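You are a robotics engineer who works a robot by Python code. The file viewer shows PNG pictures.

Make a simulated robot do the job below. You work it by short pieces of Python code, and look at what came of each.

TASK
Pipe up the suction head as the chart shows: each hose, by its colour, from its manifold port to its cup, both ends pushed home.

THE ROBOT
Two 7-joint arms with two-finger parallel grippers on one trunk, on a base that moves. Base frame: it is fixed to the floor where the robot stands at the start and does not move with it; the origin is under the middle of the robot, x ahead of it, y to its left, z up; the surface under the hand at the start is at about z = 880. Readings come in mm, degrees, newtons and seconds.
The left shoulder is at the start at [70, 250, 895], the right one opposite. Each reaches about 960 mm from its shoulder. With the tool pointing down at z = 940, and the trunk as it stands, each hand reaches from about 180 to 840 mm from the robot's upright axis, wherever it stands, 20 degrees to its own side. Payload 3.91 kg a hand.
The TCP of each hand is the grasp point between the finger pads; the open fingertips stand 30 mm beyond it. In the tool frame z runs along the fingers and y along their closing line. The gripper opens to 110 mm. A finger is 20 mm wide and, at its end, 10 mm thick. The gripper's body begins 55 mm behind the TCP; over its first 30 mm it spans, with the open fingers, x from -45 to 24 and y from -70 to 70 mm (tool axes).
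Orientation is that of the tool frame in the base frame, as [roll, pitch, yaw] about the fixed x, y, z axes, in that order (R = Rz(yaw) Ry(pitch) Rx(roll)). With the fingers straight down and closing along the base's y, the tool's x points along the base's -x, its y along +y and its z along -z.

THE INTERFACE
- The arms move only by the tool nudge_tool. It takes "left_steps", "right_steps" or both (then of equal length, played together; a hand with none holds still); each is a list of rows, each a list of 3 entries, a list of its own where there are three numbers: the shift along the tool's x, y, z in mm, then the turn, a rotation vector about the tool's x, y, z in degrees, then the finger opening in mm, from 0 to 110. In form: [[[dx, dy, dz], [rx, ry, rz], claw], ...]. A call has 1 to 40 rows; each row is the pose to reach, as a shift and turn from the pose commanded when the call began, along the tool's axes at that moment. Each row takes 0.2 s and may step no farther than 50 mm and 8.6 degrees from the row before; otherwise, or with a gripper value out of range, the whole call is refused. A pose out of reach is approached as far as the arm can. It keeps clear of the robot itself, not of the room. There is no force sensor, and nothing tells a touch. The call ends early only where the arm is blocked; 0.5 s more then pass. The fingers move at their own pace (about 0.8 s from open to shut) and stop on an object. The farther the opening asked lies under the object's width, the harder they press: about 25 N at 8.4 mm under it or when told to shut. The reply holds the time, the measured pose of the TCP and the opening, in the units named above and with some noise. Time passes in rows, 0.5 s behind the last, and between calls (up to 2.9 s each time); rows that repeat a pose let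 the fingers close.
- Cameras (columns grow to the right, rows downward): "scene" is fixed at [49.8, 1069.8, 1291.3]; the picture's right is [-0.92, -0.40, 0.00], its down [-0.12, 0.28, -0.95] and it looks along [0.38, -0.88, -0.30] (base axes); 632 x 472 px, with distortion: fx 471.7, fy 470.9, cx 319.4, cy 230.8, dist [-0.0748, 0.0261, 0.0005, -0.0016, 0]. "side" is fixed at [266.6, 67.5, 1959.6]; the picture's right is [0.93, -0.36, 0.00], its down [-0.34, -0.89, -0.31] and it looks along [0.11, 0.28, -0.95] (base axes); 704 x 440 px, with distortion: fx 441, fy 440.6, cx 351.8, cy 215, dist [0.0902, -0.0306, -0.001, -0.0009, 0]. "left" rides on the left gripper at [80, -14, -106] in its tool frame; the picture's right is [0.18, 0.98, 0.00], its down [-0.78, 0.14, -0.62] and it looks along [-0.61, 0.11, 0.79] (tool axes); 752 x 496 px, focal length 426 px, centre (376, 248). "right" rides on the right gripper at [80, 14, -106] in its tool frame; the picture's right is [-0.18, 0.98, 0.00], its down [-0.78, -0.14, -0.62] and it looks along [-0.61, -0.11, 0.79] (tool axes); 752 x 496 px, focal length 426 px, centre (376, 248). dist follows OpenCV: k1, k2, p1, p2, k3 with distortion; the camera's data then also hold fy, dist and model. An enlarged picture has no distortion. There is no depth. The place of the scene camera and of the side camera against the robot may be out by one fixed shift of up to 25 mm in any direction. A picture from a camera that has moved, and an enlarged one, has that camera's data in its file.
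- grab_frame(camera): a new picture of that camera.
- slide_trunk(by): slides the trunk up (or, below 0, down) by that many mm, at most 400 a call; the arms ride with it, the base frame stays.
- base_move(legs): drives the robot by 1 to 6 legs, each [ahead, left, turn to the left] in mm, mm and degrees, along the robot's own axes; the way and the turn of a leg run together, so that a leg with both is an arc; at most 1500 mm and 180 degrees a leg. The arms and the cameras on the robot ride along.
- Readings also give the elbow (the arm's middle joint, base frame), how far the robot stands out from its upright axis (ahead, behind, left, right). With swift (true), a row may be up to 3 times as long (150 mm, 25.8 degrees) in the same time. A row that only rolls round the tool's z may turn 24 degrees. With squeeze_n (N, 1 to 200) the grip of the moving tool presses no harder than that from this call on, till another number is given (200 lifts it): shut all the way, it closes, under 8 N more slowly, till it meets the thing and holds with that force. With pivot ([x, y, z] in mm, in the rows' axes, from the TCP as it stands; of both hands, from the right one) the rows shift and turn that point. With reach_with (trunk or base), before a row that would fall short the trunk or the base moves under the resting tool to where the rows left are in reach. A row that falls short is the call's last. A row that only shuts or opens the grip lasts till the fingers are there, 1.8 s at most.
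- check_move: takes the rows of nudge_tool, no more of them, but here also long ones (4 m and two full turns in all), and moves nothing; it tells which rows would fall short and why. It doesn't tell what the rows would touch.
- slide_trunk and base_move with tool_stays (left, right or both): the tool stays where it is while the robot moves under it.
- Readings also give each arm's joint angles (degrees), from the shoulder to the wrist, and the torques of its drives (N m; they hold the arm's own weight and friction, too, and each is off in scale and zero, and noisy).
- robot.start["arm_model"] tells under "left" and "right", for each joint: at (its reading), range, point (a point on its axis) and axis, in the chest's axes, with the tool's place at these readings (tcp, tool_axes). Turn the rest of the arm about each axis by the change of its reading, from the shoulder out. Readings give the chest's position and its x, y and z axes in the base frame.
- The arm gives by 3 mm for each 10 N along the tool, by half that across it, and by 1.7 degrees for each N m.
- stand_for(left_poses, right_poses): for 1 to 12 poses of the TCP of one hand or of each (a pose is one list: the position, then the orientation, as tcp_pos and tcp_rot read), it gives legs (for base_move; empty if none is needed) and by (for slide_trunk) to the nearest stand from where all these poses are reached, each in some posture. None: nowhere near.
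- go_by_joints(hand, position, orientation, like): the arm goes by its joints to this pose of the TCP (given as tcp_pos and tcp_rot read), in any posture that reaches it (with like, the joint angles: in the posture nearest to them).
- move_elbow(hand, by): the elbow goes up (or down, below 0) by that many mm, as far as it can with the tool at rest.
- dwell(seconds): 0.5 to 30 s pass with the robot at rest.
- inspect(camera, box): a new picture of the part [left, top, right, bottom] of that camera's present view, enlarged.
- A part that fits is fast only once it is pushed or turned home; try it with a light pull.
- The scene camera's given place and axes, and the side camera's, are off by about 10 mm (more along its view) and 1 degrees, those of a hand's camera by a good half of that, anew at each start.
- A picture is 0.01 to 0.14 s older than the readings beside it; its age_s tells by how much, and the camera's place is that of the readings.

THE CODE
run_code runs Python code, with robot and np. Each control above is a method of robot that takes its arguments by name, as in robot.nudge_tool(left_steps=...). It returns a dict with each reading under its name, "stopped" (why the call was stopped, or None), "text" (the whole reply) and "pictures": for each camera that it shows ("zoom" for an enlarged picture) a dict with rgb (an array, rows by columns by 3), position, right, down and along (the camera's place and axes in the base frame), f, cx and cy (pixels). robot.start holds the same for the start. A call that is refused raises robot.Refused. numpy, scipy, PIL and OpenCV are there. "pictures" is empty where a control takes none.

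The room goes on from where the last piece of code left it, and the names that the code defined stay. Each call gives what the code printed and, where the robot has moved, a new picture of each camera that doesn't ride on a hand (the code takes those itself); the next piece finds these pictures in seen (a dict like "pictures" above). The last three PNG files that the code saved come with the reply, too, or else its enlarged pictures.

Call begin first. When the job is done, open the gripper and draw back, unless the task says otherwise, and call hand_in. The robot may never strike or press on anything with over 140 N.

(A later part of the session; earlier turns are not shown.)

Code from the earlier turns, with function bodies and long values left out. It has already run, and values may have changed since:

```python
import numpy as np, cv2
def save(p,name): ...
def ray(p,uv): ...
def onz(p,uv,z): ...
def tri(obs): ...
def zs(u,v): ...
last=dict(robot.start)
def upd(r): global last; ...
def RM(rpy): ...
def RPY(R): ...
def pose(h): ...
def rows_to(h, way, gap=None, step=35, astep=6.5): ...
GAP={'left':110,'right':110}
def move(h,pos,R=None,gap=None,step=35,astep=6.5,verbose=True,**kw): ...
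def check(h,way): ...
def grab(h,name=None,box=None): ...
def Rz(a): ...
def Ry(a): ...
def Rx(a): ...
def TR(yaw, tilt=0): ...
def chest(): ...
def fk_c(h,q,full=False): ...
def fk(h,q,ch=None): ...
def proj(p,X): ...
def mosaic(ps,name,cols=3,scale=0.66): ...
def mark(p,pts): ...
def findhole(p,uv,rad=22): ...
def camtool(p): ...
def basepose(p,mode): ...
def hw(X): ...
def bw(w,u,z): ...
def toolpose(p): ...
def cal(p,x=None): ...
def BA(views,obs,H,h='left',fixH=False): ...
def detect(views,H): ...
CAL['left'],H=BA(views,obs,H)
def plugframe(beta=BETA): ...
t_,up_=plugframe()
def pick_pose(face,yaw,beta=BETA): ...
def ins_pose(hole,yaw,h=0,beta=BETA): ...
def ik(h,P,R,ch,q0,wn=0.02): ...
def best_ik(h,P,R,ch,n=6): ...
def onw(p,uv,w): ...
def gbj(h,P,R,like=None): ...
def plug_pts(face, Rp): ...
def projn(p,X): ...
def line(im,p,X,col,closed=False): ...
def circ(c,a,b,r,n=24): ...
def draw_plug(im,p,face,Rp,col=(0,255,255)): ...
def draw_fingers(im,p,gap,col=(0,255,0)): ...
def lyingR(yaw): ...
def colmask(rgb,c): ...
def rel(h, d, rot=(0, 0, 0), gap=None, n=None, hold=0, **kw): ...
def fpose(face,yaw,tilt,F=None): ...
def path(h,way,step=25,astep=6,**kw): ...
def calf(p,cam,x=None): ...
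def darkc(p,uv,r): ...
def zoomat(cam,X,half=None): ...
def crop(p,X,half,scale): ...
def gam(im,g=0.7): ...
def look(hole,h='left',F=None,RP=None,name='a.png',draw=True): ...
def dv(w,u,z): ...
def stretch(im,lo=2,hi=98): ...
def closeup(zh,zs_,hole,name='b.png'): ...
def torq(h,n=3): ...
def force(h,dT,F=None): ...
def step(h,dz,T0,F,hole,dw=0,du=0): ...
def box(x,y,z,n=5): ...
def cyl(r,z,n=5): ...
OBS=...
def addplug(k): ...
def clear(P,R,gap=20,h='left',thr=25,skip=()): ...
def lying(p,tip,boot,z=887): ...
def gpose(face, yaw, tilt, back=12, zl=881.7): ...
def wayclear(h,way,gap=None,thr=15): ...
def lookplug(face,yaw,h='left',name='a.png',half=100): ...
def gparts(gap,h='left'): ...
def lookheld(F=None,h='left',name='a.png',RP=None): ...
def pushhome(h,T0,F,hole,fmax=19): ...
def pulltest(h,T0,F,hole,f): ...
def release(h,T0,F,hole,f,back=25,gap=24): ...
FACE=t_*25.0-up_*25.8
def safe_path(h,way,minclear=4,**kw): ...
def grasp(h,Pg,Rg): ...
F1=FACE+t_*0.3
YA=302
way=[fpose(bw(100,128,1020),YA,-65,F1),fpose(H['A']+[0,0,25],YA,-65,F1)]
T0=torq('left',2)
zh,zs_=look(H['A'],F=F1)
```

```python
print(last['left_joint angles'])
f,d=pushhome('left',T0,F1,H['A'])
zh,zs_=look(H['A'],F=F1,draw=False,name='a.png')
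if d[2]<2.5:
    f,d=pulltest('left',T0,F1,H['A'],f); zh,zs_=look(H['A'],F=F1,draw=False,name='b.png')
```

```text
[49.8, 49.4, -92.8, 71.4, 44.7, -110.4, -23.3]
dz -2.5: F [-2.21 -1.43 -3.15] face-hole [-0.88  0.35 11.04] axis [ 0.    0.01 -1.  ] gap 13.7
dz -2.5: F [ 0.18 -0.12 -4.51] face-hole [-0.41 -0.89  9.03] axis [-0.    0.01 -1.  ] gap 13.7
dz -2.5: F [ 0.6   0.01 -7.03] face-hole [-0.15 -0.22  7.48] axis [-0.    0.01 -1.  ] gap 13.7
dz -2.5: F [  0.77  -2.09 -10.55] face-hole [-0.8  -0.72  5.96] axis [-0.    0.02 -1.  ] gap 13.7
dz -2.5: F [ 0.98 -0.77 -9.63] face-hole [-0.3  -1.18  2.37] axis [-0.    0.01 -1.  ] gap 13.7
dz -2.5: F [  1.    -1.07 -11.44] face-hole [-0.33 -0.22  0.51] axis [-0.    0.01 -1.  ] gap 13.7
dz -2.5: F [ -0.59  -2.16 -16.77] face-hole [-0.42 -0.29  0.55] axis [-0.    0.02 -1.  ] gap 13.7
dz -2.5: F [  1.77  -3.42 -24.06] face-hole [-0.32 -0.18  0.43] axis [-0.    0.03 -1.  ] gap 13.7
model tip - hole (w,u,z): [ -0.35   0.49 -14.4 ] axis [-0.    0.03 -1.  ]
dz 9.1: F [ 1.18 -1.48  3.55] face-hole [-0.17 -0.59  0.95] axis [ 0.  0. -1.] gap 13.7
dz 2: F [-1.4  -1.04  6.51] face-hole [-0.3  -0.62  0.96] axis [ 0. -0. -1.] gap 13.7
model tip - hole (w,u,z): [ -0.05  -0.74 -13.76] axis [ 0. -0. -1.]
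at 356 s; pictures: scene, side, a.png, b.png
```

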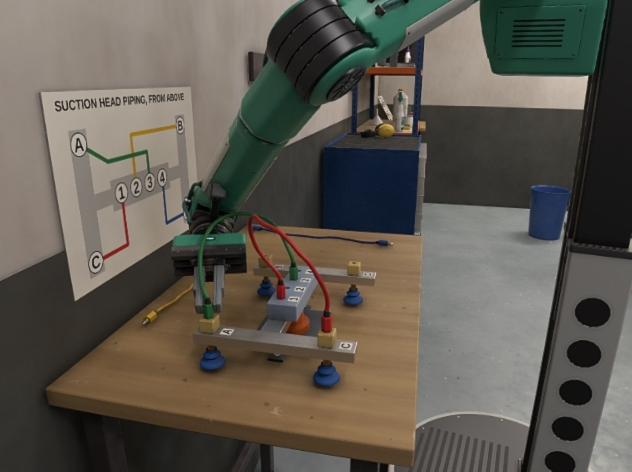

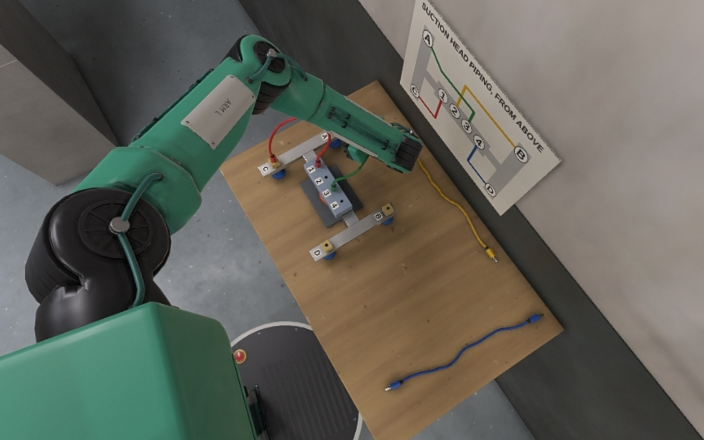

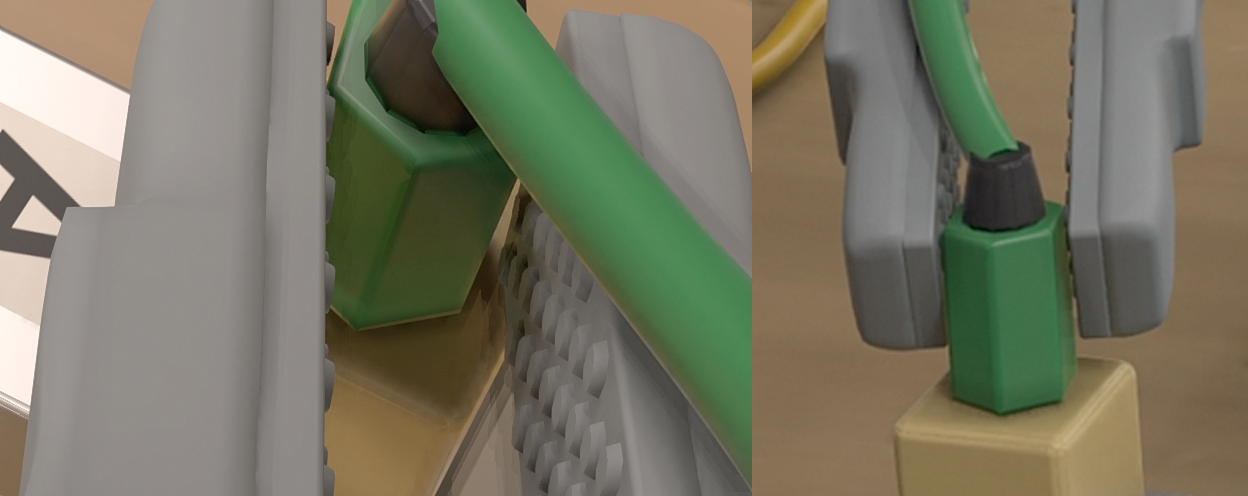

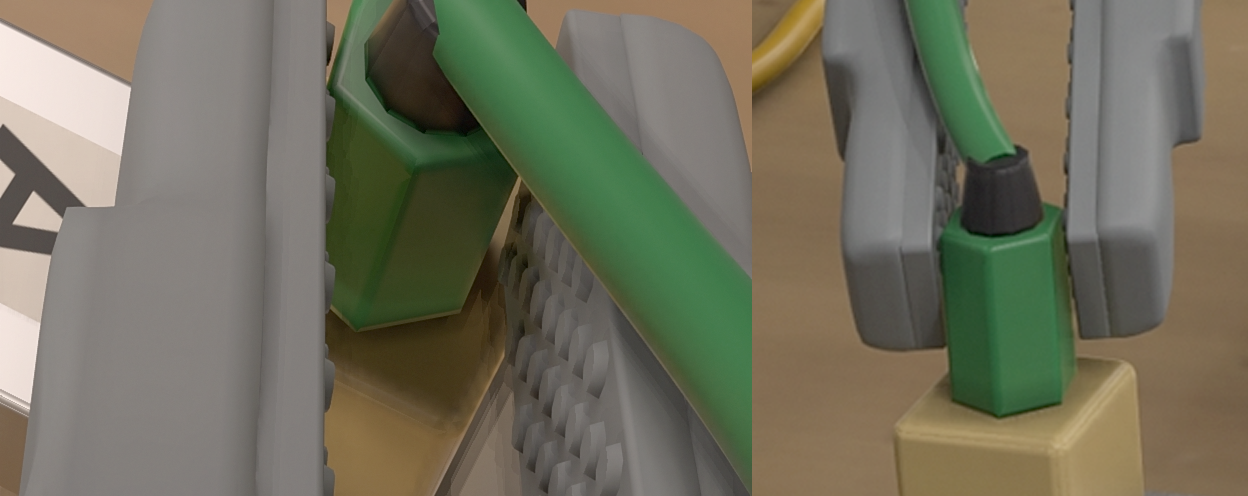

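```python
step('left',round(-f[2]/2.65,1),T0,F1,H['A'])
rel('left',[0,0,0],gap=24,hold=2)
P_,R_=pose('left'); rel('left',-R_[:,2]*25+[0,0,3]); addplug('A')
way=[fpose(bw(130,50,985),295,-65,F1),fpose(bw(170,-20,995),285,-60,F1)]
print(wayclear('left',way,thr=25)); safe_path('left',way,step=10,astep=3); upd(robot.dwell(seconds=0.5))
save(zoomat('scene',bw(80,30,1030),100),'a.png'); grab('left','b.png');
```

```text
dz -2.5: F [-2.35 -0.5  -1.02] face-hole [-0.32 -0.67  1.  ] axis [ 0.  0. -1.] gap 13.7
rel: at [ 93.88 100.35 986.7 ] moved(w,u,z) [-0.94  0.39 -1.6 ] gap 23.6
rel: at [ 104.24   76.66 1000.7 ] moved(w,u,z) [ 10.36 -23.69  14.  ] gap 23.6
[(22.4, 'fing', 'plugA')]
left at [ 170.31  -42.8  1023.8 ] err [ 1.3  -0.4  -1.35] [ 0.26  0.18 -0.03] gap 23.6 q [  57.   38.  -96.   74.   40. -111.  -29.]
at 363 s; pictures: scene, side, a.png, b.png
```

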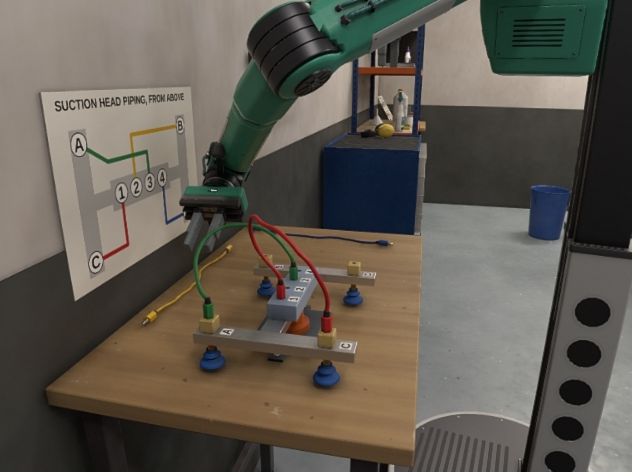

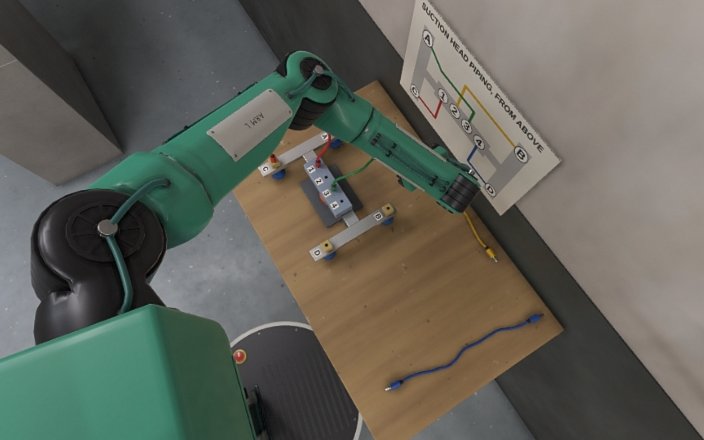

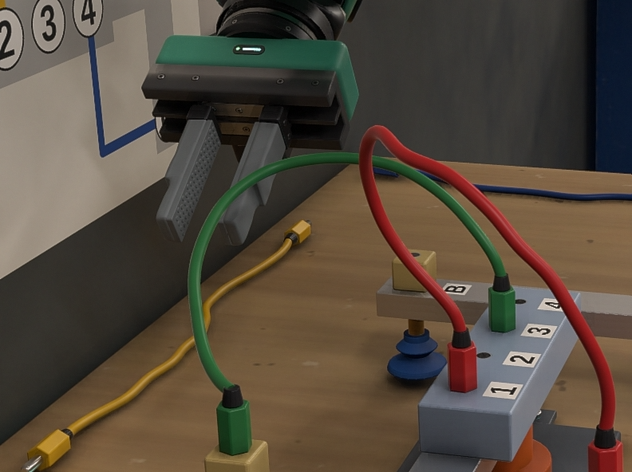

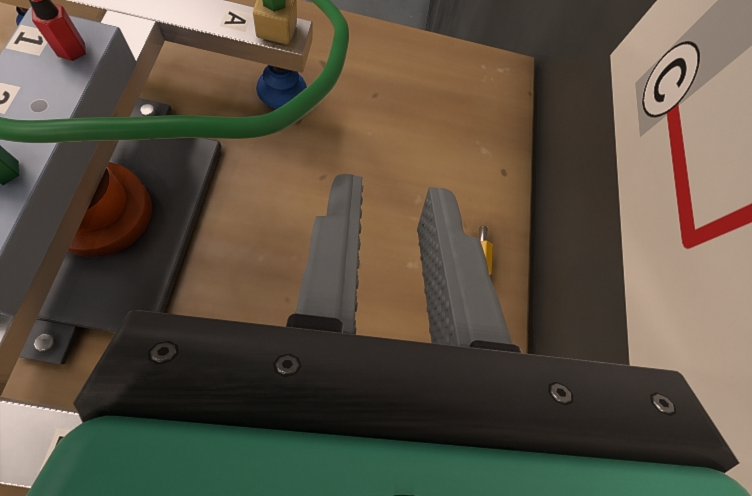

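```python
OBS['greenloop']=((0,125),(-28,135),(1000,1095))
way=[(bw(170,-120,1050),TR(281,-40)),(bw(170,-250,1030),TR(281,-15)),(bw(190,-330,975),TR(281.3,0))]
print(wayclear('left',way,thr=25)); safe_path('left',way); rel('left',[0,0,0],gap=110,hold=2); upd(robot.dwell(seconds=0.5))
p=cal(grab('left','b.png')); q=lookplug(bw(253,-348,887),281,half=90)
```

```text
[(21.6, 'fing', 'greenloop')]
left at [ 190.19 -331.19  972.6 ] err [-0.42  1.13  2.4 ] [-0.47 -0.2   0.2 ] gap 23.6 q [ 51.  25. -76.  71.  57. -76. -33.]
rel: at [ 189.54 -330.34  973.2 ] moved(w,u,z) [-0.65  0.84  0.6 ] gap 109.8
at 369 s; pictures: scene, side, b.png, a.png
```

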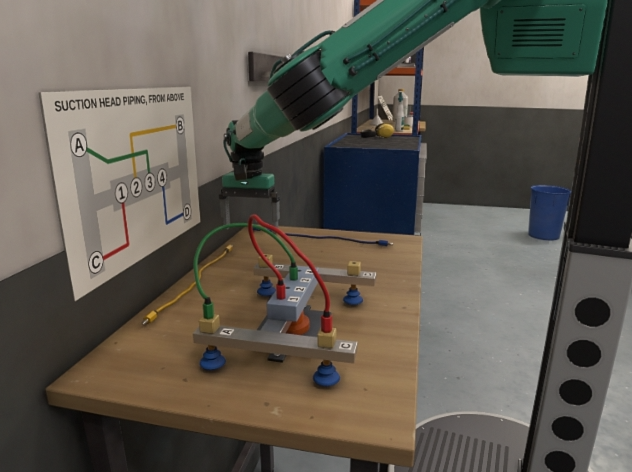

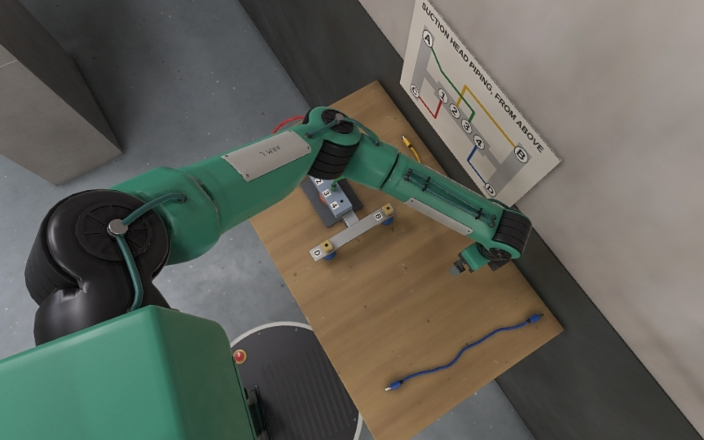

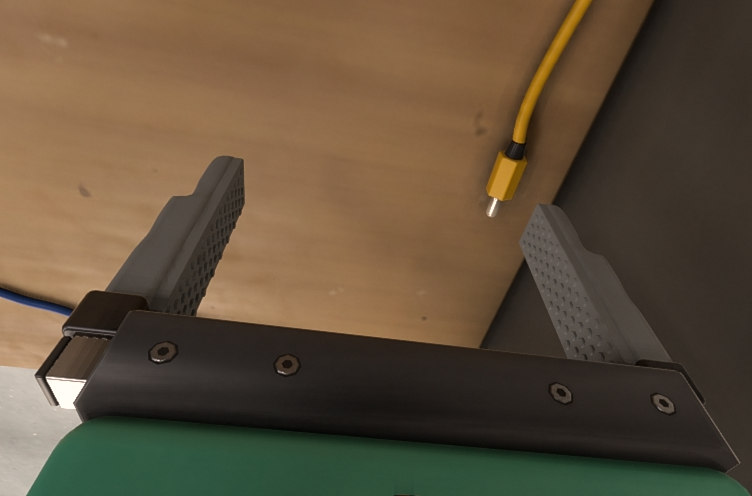

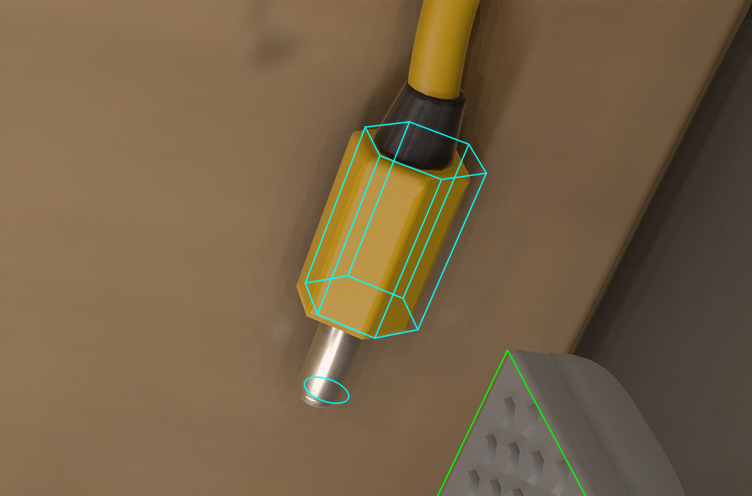

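```python
print(hw(onz(p,(653,2),880)),hw(onz(p,(483,343),880)))
face,yaw=lying(q,(316,404),(436,92))
c=hw(face); 
Rv=TR(281.3,0)
P1=bw(c[0]-44.5,c[1]+13,935); P2=bw(c[0]-44.5,c[1]+13,912.3)
print(clear(P2,Rv,110))
safe_path('left',[(P1,Rv)],step=8); upd(robot.dwell(seconds=0.5)); 
q=lookplug(face,yaw,half=110); print(hw(q['tool'][0]))
```

```text
[ 286.55 -253.38  880.  ] [ 286.78 -476.77  880.  ]
face [ 252.18 -349.11  887.  ] yaw 282.1 len 44.61944063716958
[(np.float64(2.3), 'fing', 'table'), (np.float64(10.3), 'fing', 'wall'), (np.float64(10.3), 'rail', 'wall'), (np.float64(12.5), 'wrist', 'wall'), (np.float64(18.3), 'body', 'wall')]
left at [ 207.78 -334.5   936.4 ] err [ 0.21 -1.6  -1.4 ] [-0.06 -0.22  0.2 ] gap 109.8 q [ 50.  21. -75.  61.  57. -71. -39.]
[ 207.2  -335.71  936.41]
at 371 s; pictures: scene, side, a.png
```

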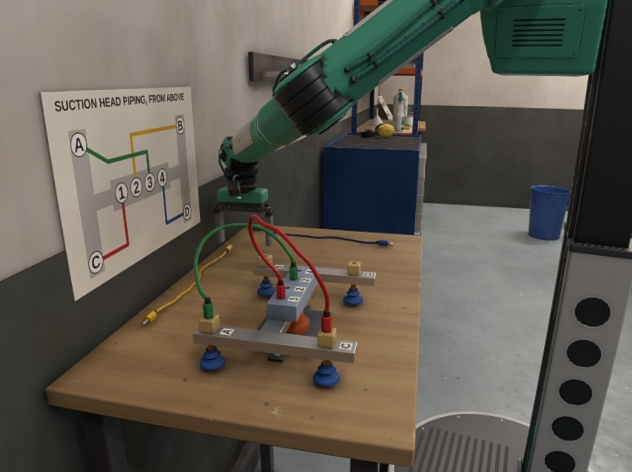

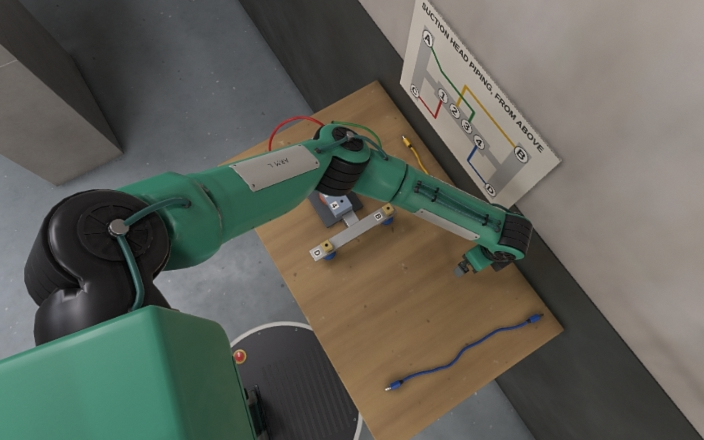

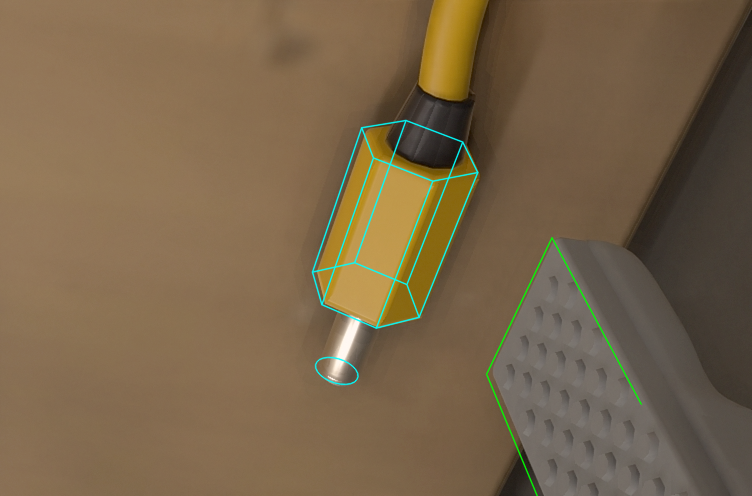

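```python
rel('left',[0,0,-23.6],n=5,hold=1)
rows=[[[0,0,0],[0,0,0],float(g)] for g in np.linspace(102,22,17)]
upd(robot.nudge_tool(left_steps=rows)); GAP['left']=22
q=zoomat('left',pose('left')[0]-[0,0,25],110); save(q,'a.png')
rel('left',[0,0,0],gap=0,hold=2)
q=zoomat('left',pose('left')[0]-[0,0,25],110); save(q,'b.png')
```

```text
rel: at [ 206.76 -335.01  913.6 ] moved(w,u,z) [ -1.1   -0.39 -23.  ] gap 109.8
rel: at [ 206.65 -335.09  913.6 ] moved(w,u,z) [-0.2   0.04  0.  ] gap 13.6
at 378 s; pictures: scene, side, a.png, b.png
```

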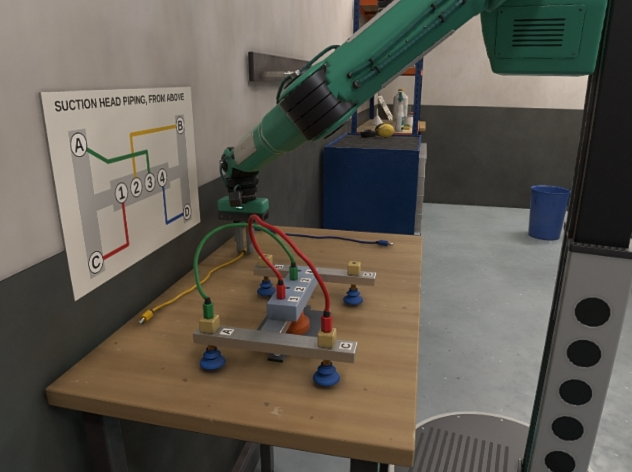

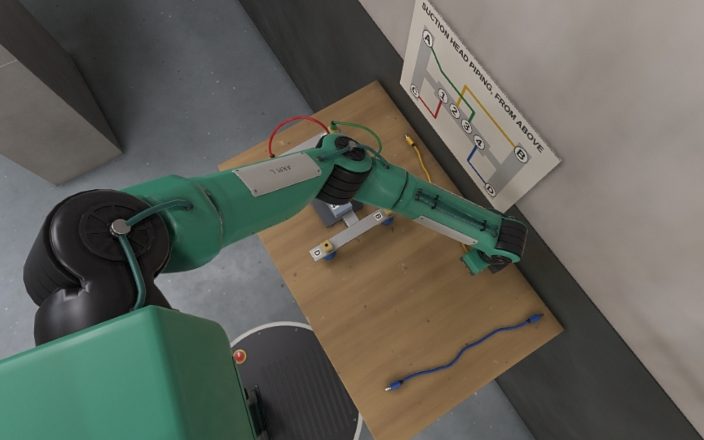

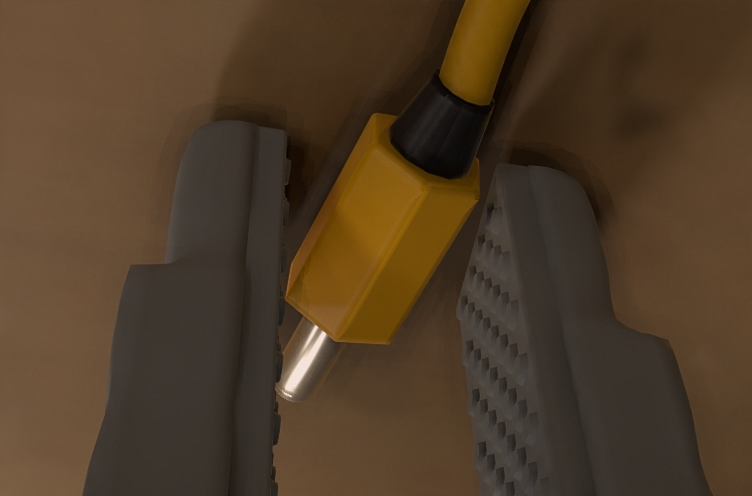

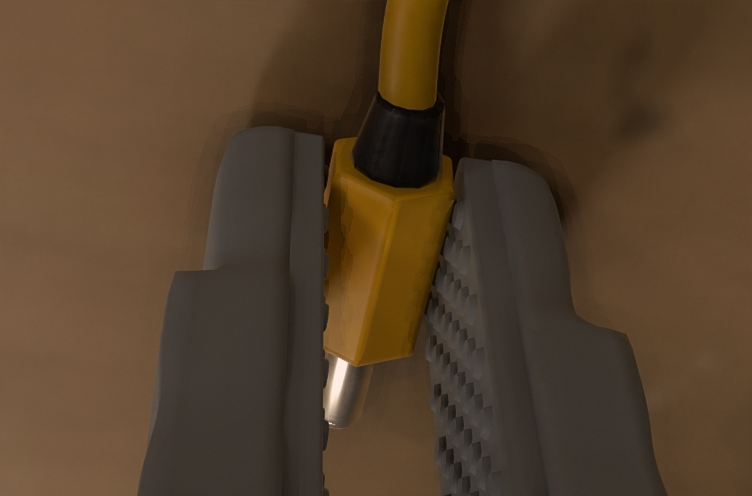

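```python
Rv2=TR(272,0)
safe_path('left',[(bw(195,-345,920),Rv),(bw(150,-385,920),Rv2),(bw(150,-385,913.5),Rv2)],step=10)
rel('left',[0,0,0],gap=28,hold=2); rel('left',[0,0,55]); upd(robot.dwell(seconds=0.5))
q=lookplug(bw(148,-398,887),272,half=110); save(zoomat('scene',bw(180,-200,900),100),'b.png')
```

```text
left at [ 151.78 -383.58  912.8 ] err [-1.47 -1.74  0.7 ] [0.1 0.  0.2] gap 13.6 q [ 47.  18. -79.  65.  54. -70. -39.]
rel: at [ 151.63 -383.85  912.7 ] moved(w,u,z) [-0.16 -0.27 -0.1 ] gap 28.9
rel: at [ 151.31 -382.87  967.6 ] moved(w,u,z) [-0.31  0.98 54.9 ] gap 28.9
at 383 s; pictures: scene, side, a.png, b.png
```

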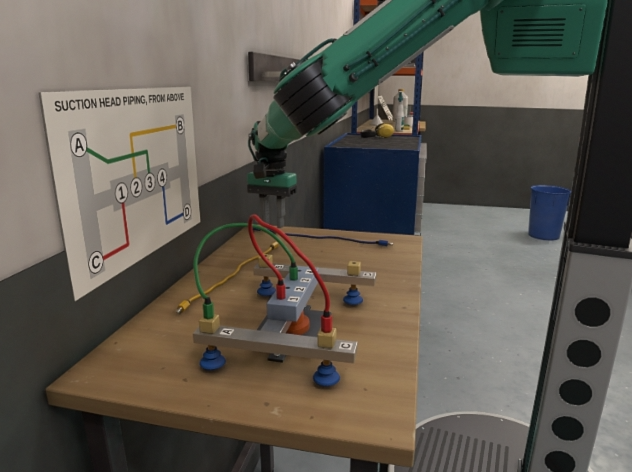

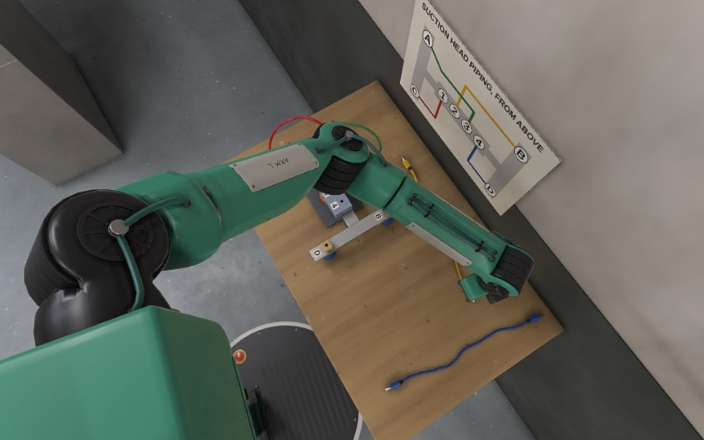

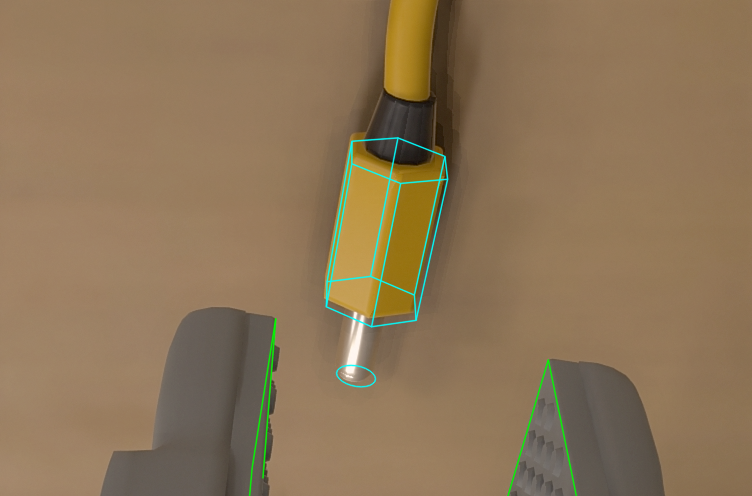

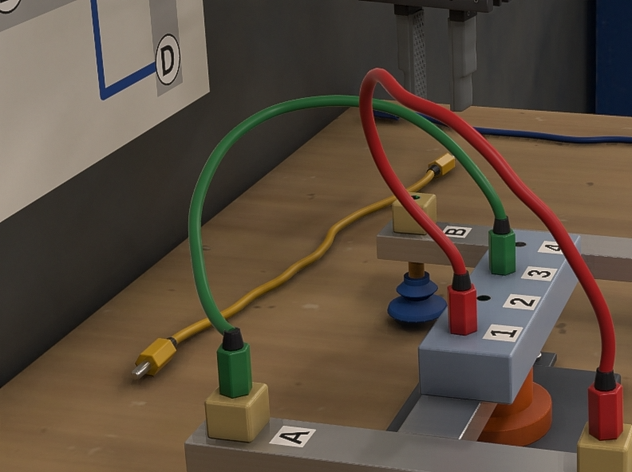

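```python
face,yaw=lying(q,(352,381),(410,92))
Pg,Rg=pick_pose(face,yaw); print(clear(Pg,Rg,26))
safe_path('left',[(Pg+[0,0,45],Rg),(Pg+[0,0,12],Rg)],step=12); upd(robot.dwell(seconds=0.5))
q=lookplug(face,yaw)
```

```text
face [ 147.78 -397.22  887.  ] yaw 271.9 len 45.590435552476755
[(np.float64(1.4), 'fing', 'table')]
left at [ 151.68 -371.83  923.3 ] err [ 0.32 -0.67  1.5 ] [0.2  0.1  0.16] gap 28.9 q [ 41.  26. -69.  69.  72. -56. -58.]
at 385 s; pictures: scene, side, a.png
```

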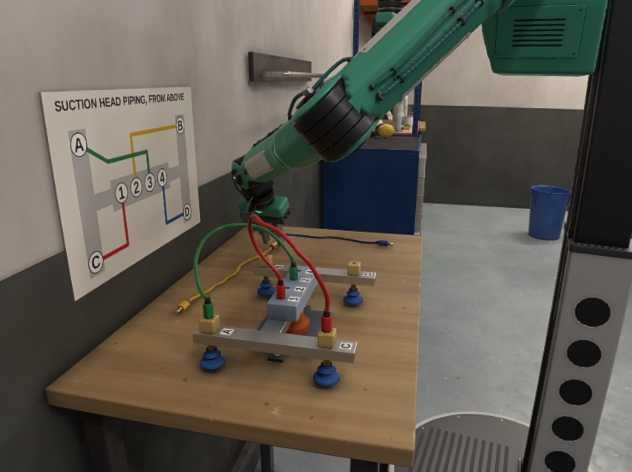

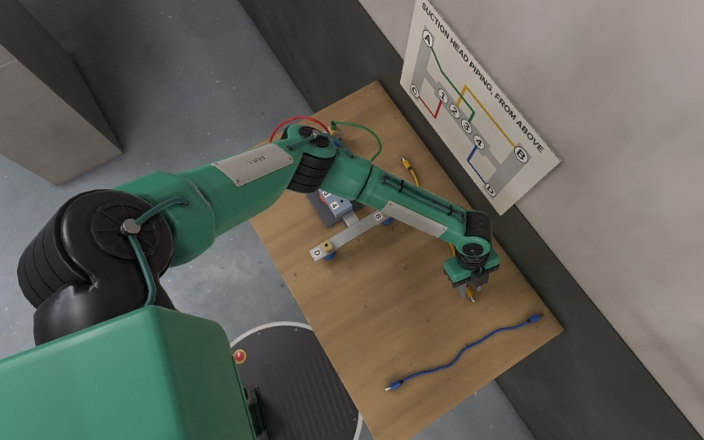

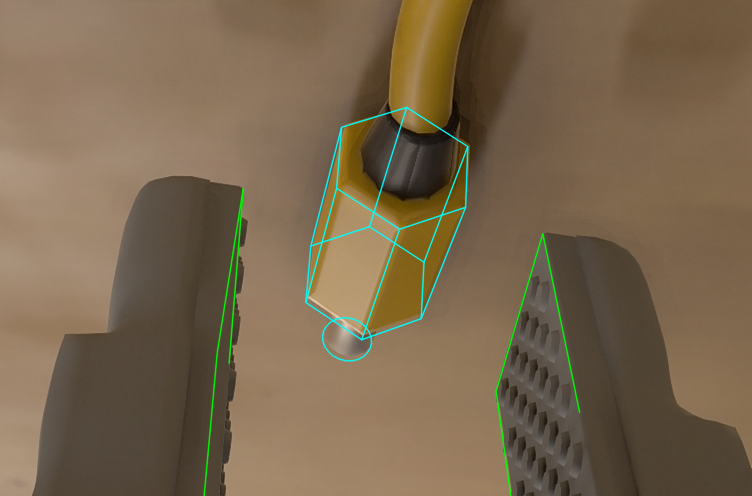

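```python
grasp('left',Pg,Rg); rel('left',dv(0,0,30)); q=lookheld()
way=[fpose(bw(150,-390,1020),270,10),fpose(bw(135,-370,1130),258,-10),fpose(bw(100,-345,1215),240,-25)]
print(wayclear('left',way,thr=25)); safe_path('left',way,step=12); upd(robot.dwell(seconds=5))
sc=grab('scene','b.png',[150,70,450,330])
```

```text
left at [ 151.68 -373.36  919.3 ] err [ 0.02  0.83 -1.5 ] [-0.    0.09 -0.34] gap 28.9 q [ 41.  26. -69.  68.  72. -56. -58.]
left at [ 151.72 -372.14  911.9 ] err [ 0.22 -0.37  0.9 ] [0.  0.  0.2] gap 28.9 q [ 40.  25. -68.  66.  73. -55. -59.]
rel: at [ 151.52 -372.1   911.9 ] moved(w,u,z) [-0.2   0.04  0.  ] gap 13.3
rel: at [ 152.23 -371.12  941.4 ] moved(w,u,z) [ 0.71  0.98 29.5 ] gap 13.3
[]
left at [  96.31 -349.34 1250.4 ] err [0.92 1.78 0.34] [-0.09 -0.16 -0.28] gap 13.3 q [  84.   28.  -94.  111.   67. -106.  -38.]
at 400 s; pictures: scene, side, a.png, b.png
```

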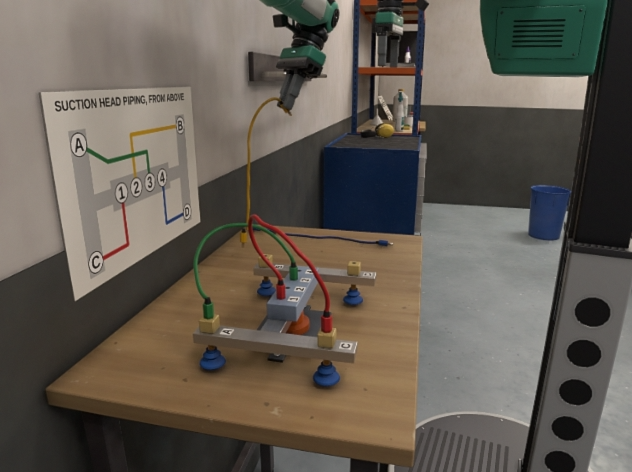

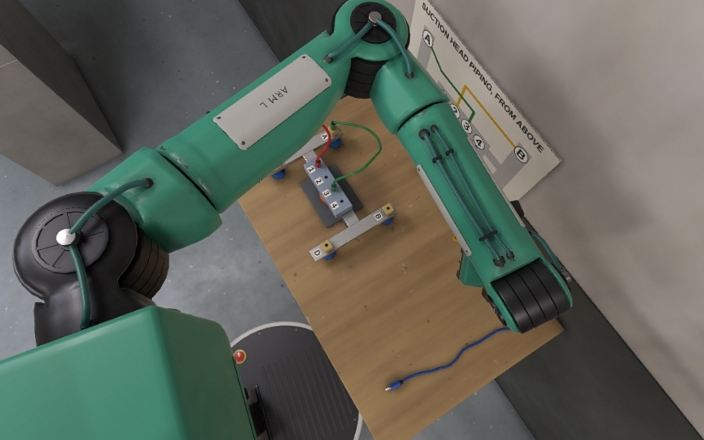

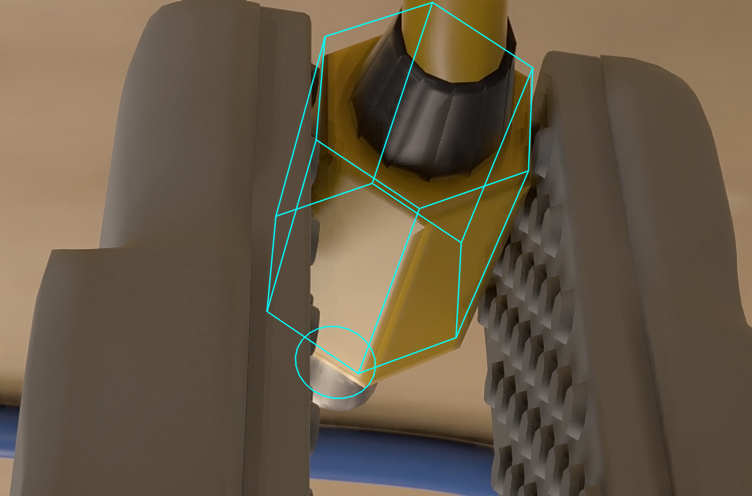

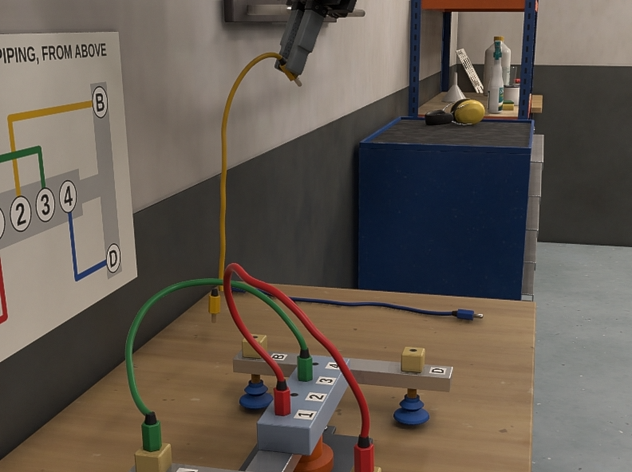

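```python
way=[fpose(bw(95,-325,1178),238,-28),fpose(bw(80,-235,1140),230,-38),fpose(bw(35,-135,1100),212,-52),fpose(bw(-20,-65,1080),195,-63),fpose(bw(-20,15,1065),191.3,-65)]
print(wayclear('left',way,thr=25)); safe_path('left',way,step=12); upd(robot.dwell(seconds=1))
save(zoomat('scene',bw(60,-40,1000),110),'b.png'); grab('left','a.png');
```

```text
[(13.9, 'fing', 'greenloop'), (20.5, 'fing', 'redloop1')]
left at [ -42.25   14.15 1088.6 ] err [-3.65  0.13  1.4 ] [-0.11 -0.12  0.33] gap 13.3 q [  50.   86. -126.  127.  -53.  -70.  -45.]
at 413 s; pictures: scene, side, b.png, a.png
```

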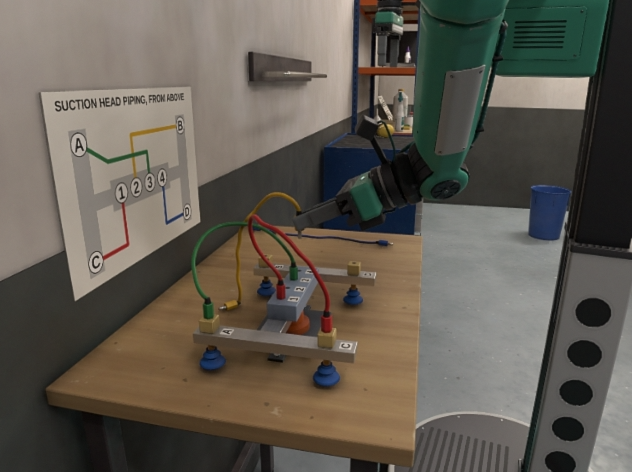

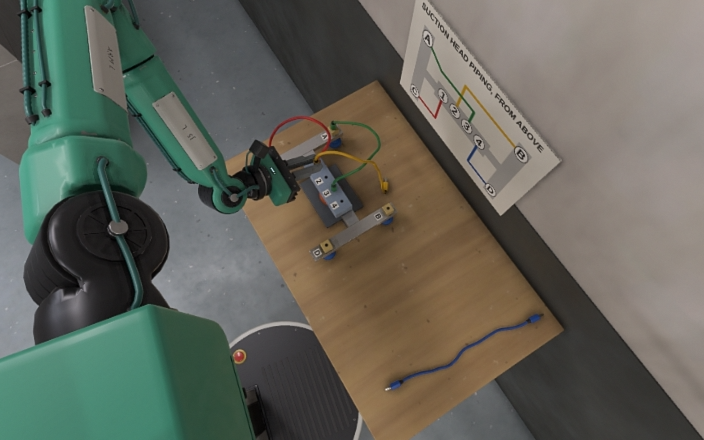

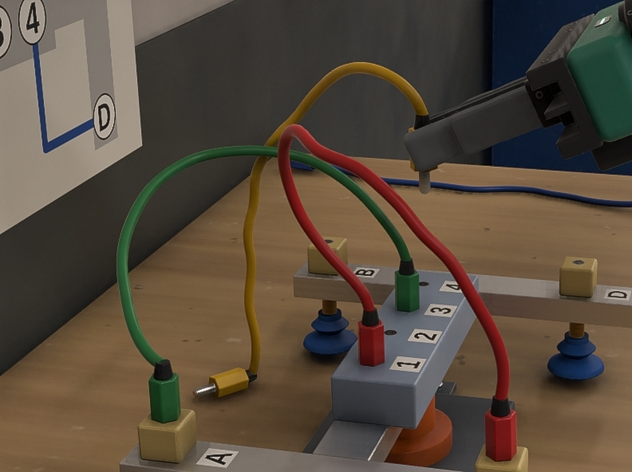

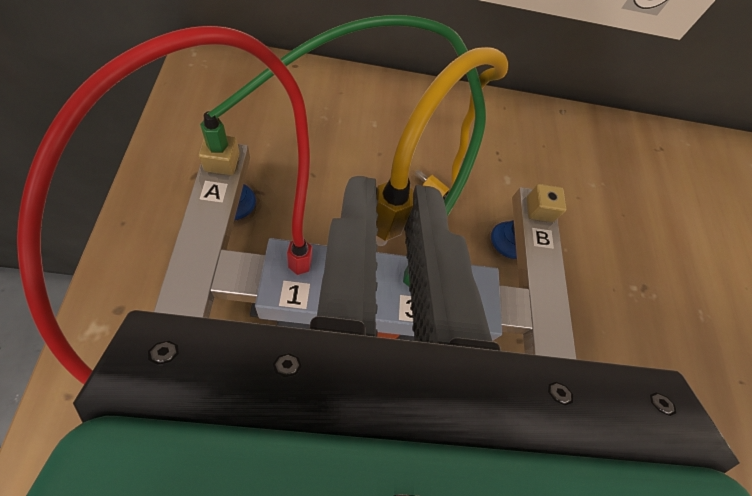

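```python
F1=FACE+t_*0.3+up_*0.8
way=[fpose(bw(-10,18,1030),191.3,-65,F1),fpose(H['2']+[0,0,25],191.3,-65,F1)]
print(wayclear('left',way+[fpose(H['2'],191.3,-65,F1)],thr=25)); safe_path('left',way,step=8); upd(robot.dwell(seconds=1))
save(zoomat('side',bw(120,-60,930),90),'c.png'); 
zh,zs_=look(H['2'],F=F1); closeup(zh,zs_,H['2']+[0,0,5]);
```

```text
[(-6.7, 'fing', 'greenloop'), (3.1, 'fing', 'manif'), (13.3, 'fing', 'redloop1'), (15.2, 'fing', 'plug3'), (15.4, 'fing', 'plug1')]
left at [ -26.34   17.7  1019.7 ] err [ 1.54  0.49 -1.41] [ 0.37  0.08 -0.18] gap 13.3 q [  45.   76. -125.  115.  -52.  -73.  -38.]
model tip - hole (w,u,z): [-1.81  0.3  11.8 ] axis [-0.   -0.01 -1.  ]
at 416 s; pictures: scene, side, c.png, a.png, b.png
```

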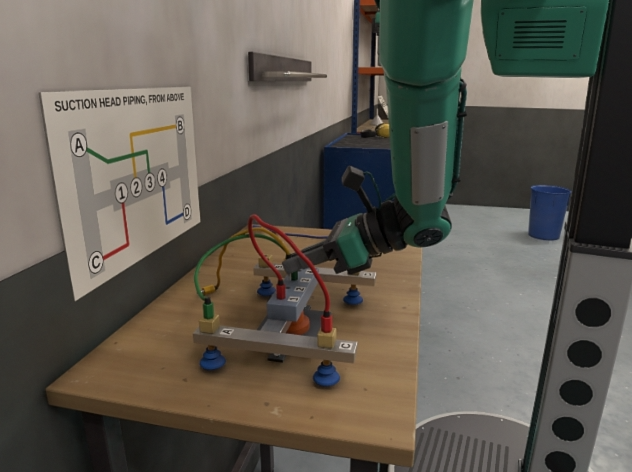

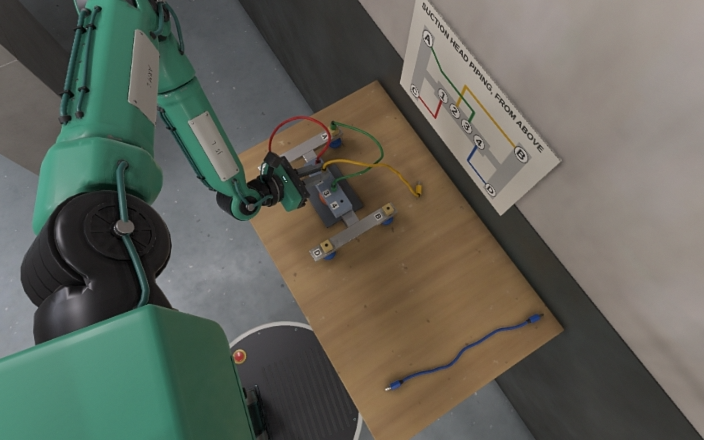

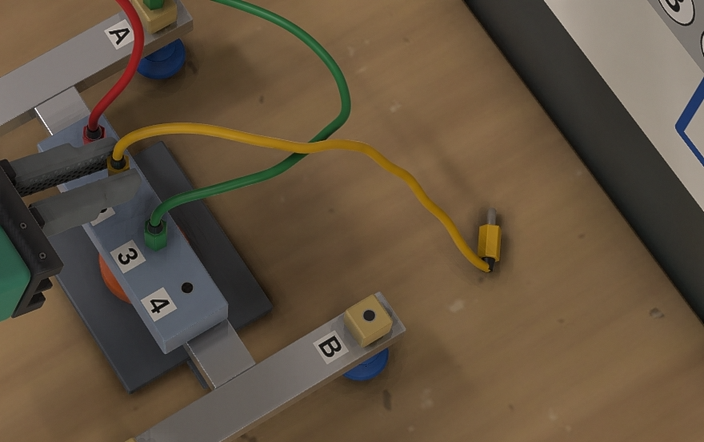

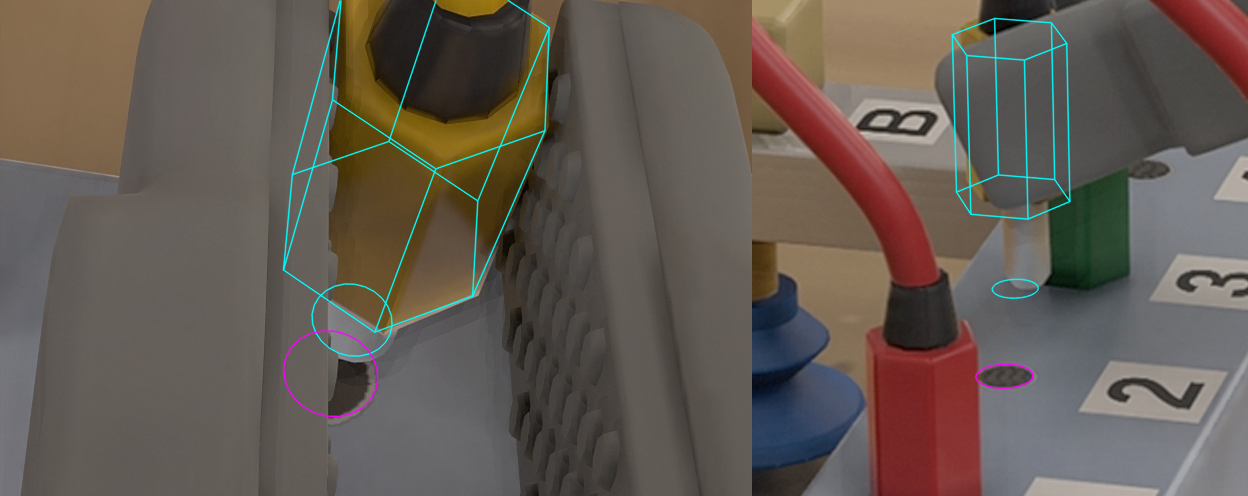

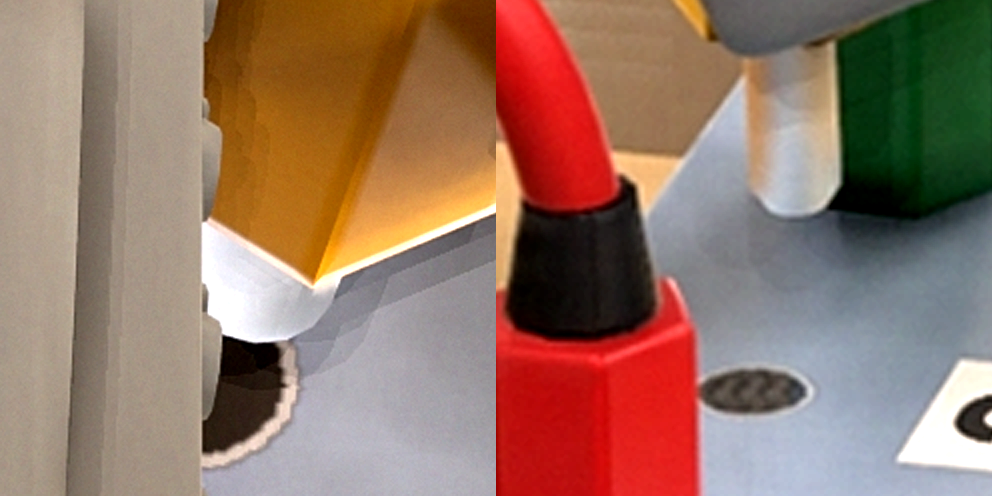

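```python
F1=FACE-t_*0.8+up_*1.7
rel('left',dv(2.65,0.25,-9.5),n=5,hold=2)
zh,zs_=look(H['2'],F=F1); closeup(zh,zs_,H['2']);
```

```text
rel: at [ -22.42   17.94 1009.8 ] moved(w,u,z) [  4.18   0.49 -10.2 ] gap 13.3
model tip - hole (w,u,z): [0.27 0.22 2.98] axis [-0.   -0.01 -1.  ]
at 418 s; pictures: scene, side, a.png, b.png
```

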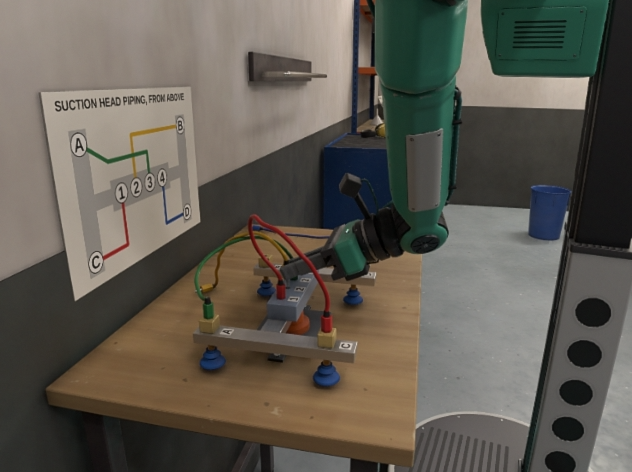

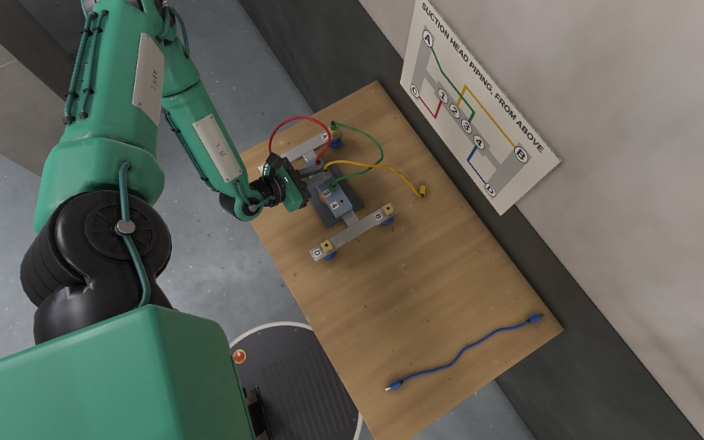

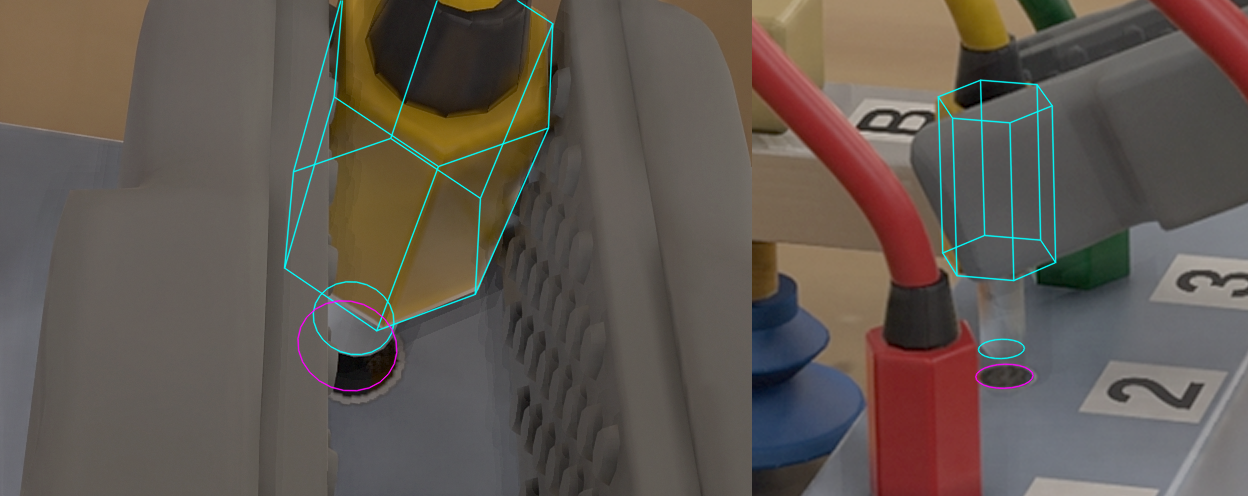

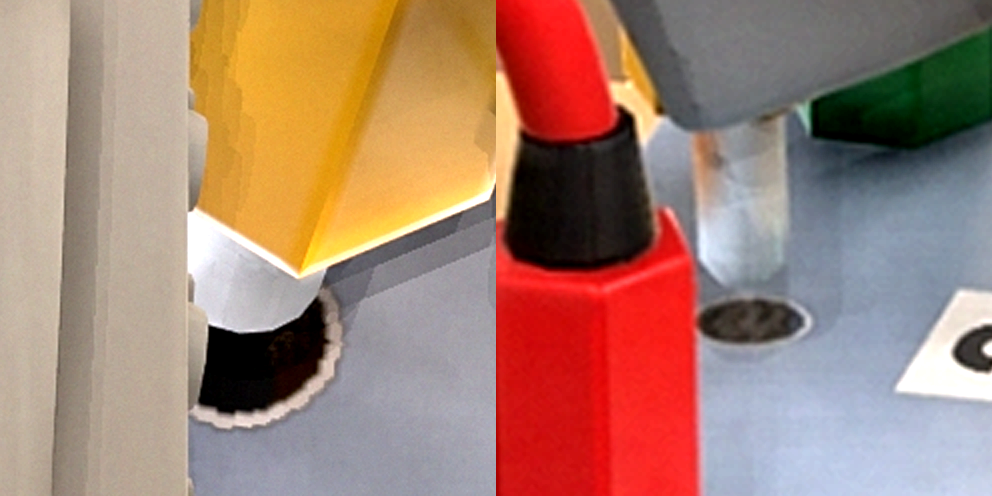

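```python
rel('left',dv(-0.5,-0.4,-1.5),n=3,hold=2); T0=torq('left',2)
step('left',-3,T0,F1,H['2']); step('left',-2.5,T0,F1,H['2'])
zh,zs_=look(H['2'],F=F1); closeup(zh,zs_,H['2']);
```

```text
rel: at [ -21.42   19.88 1009.2 ] moved(w,u,z) [ 1.    1.94 -0.6 ] gap 13.3
dz -3: F [ 0.36  0.16 -0.03] face-hole [ 0.87  2.01 14.37] axis [-0.   -0.01 -1.  ] gap 13.3
dz -2.5: F [-1.41  1.97 -2.11] face-hole [ 1.15  1.24 10.59] axis [ 0.   -0.01 -1.  ] gap 13.3
model tip - hole (w,u,z): [ 0.21  0.54 -3.62] axis [ 0.   -0.01 -1.  ]
at 425 s; pictures: scene, side, a.png, b.png
```

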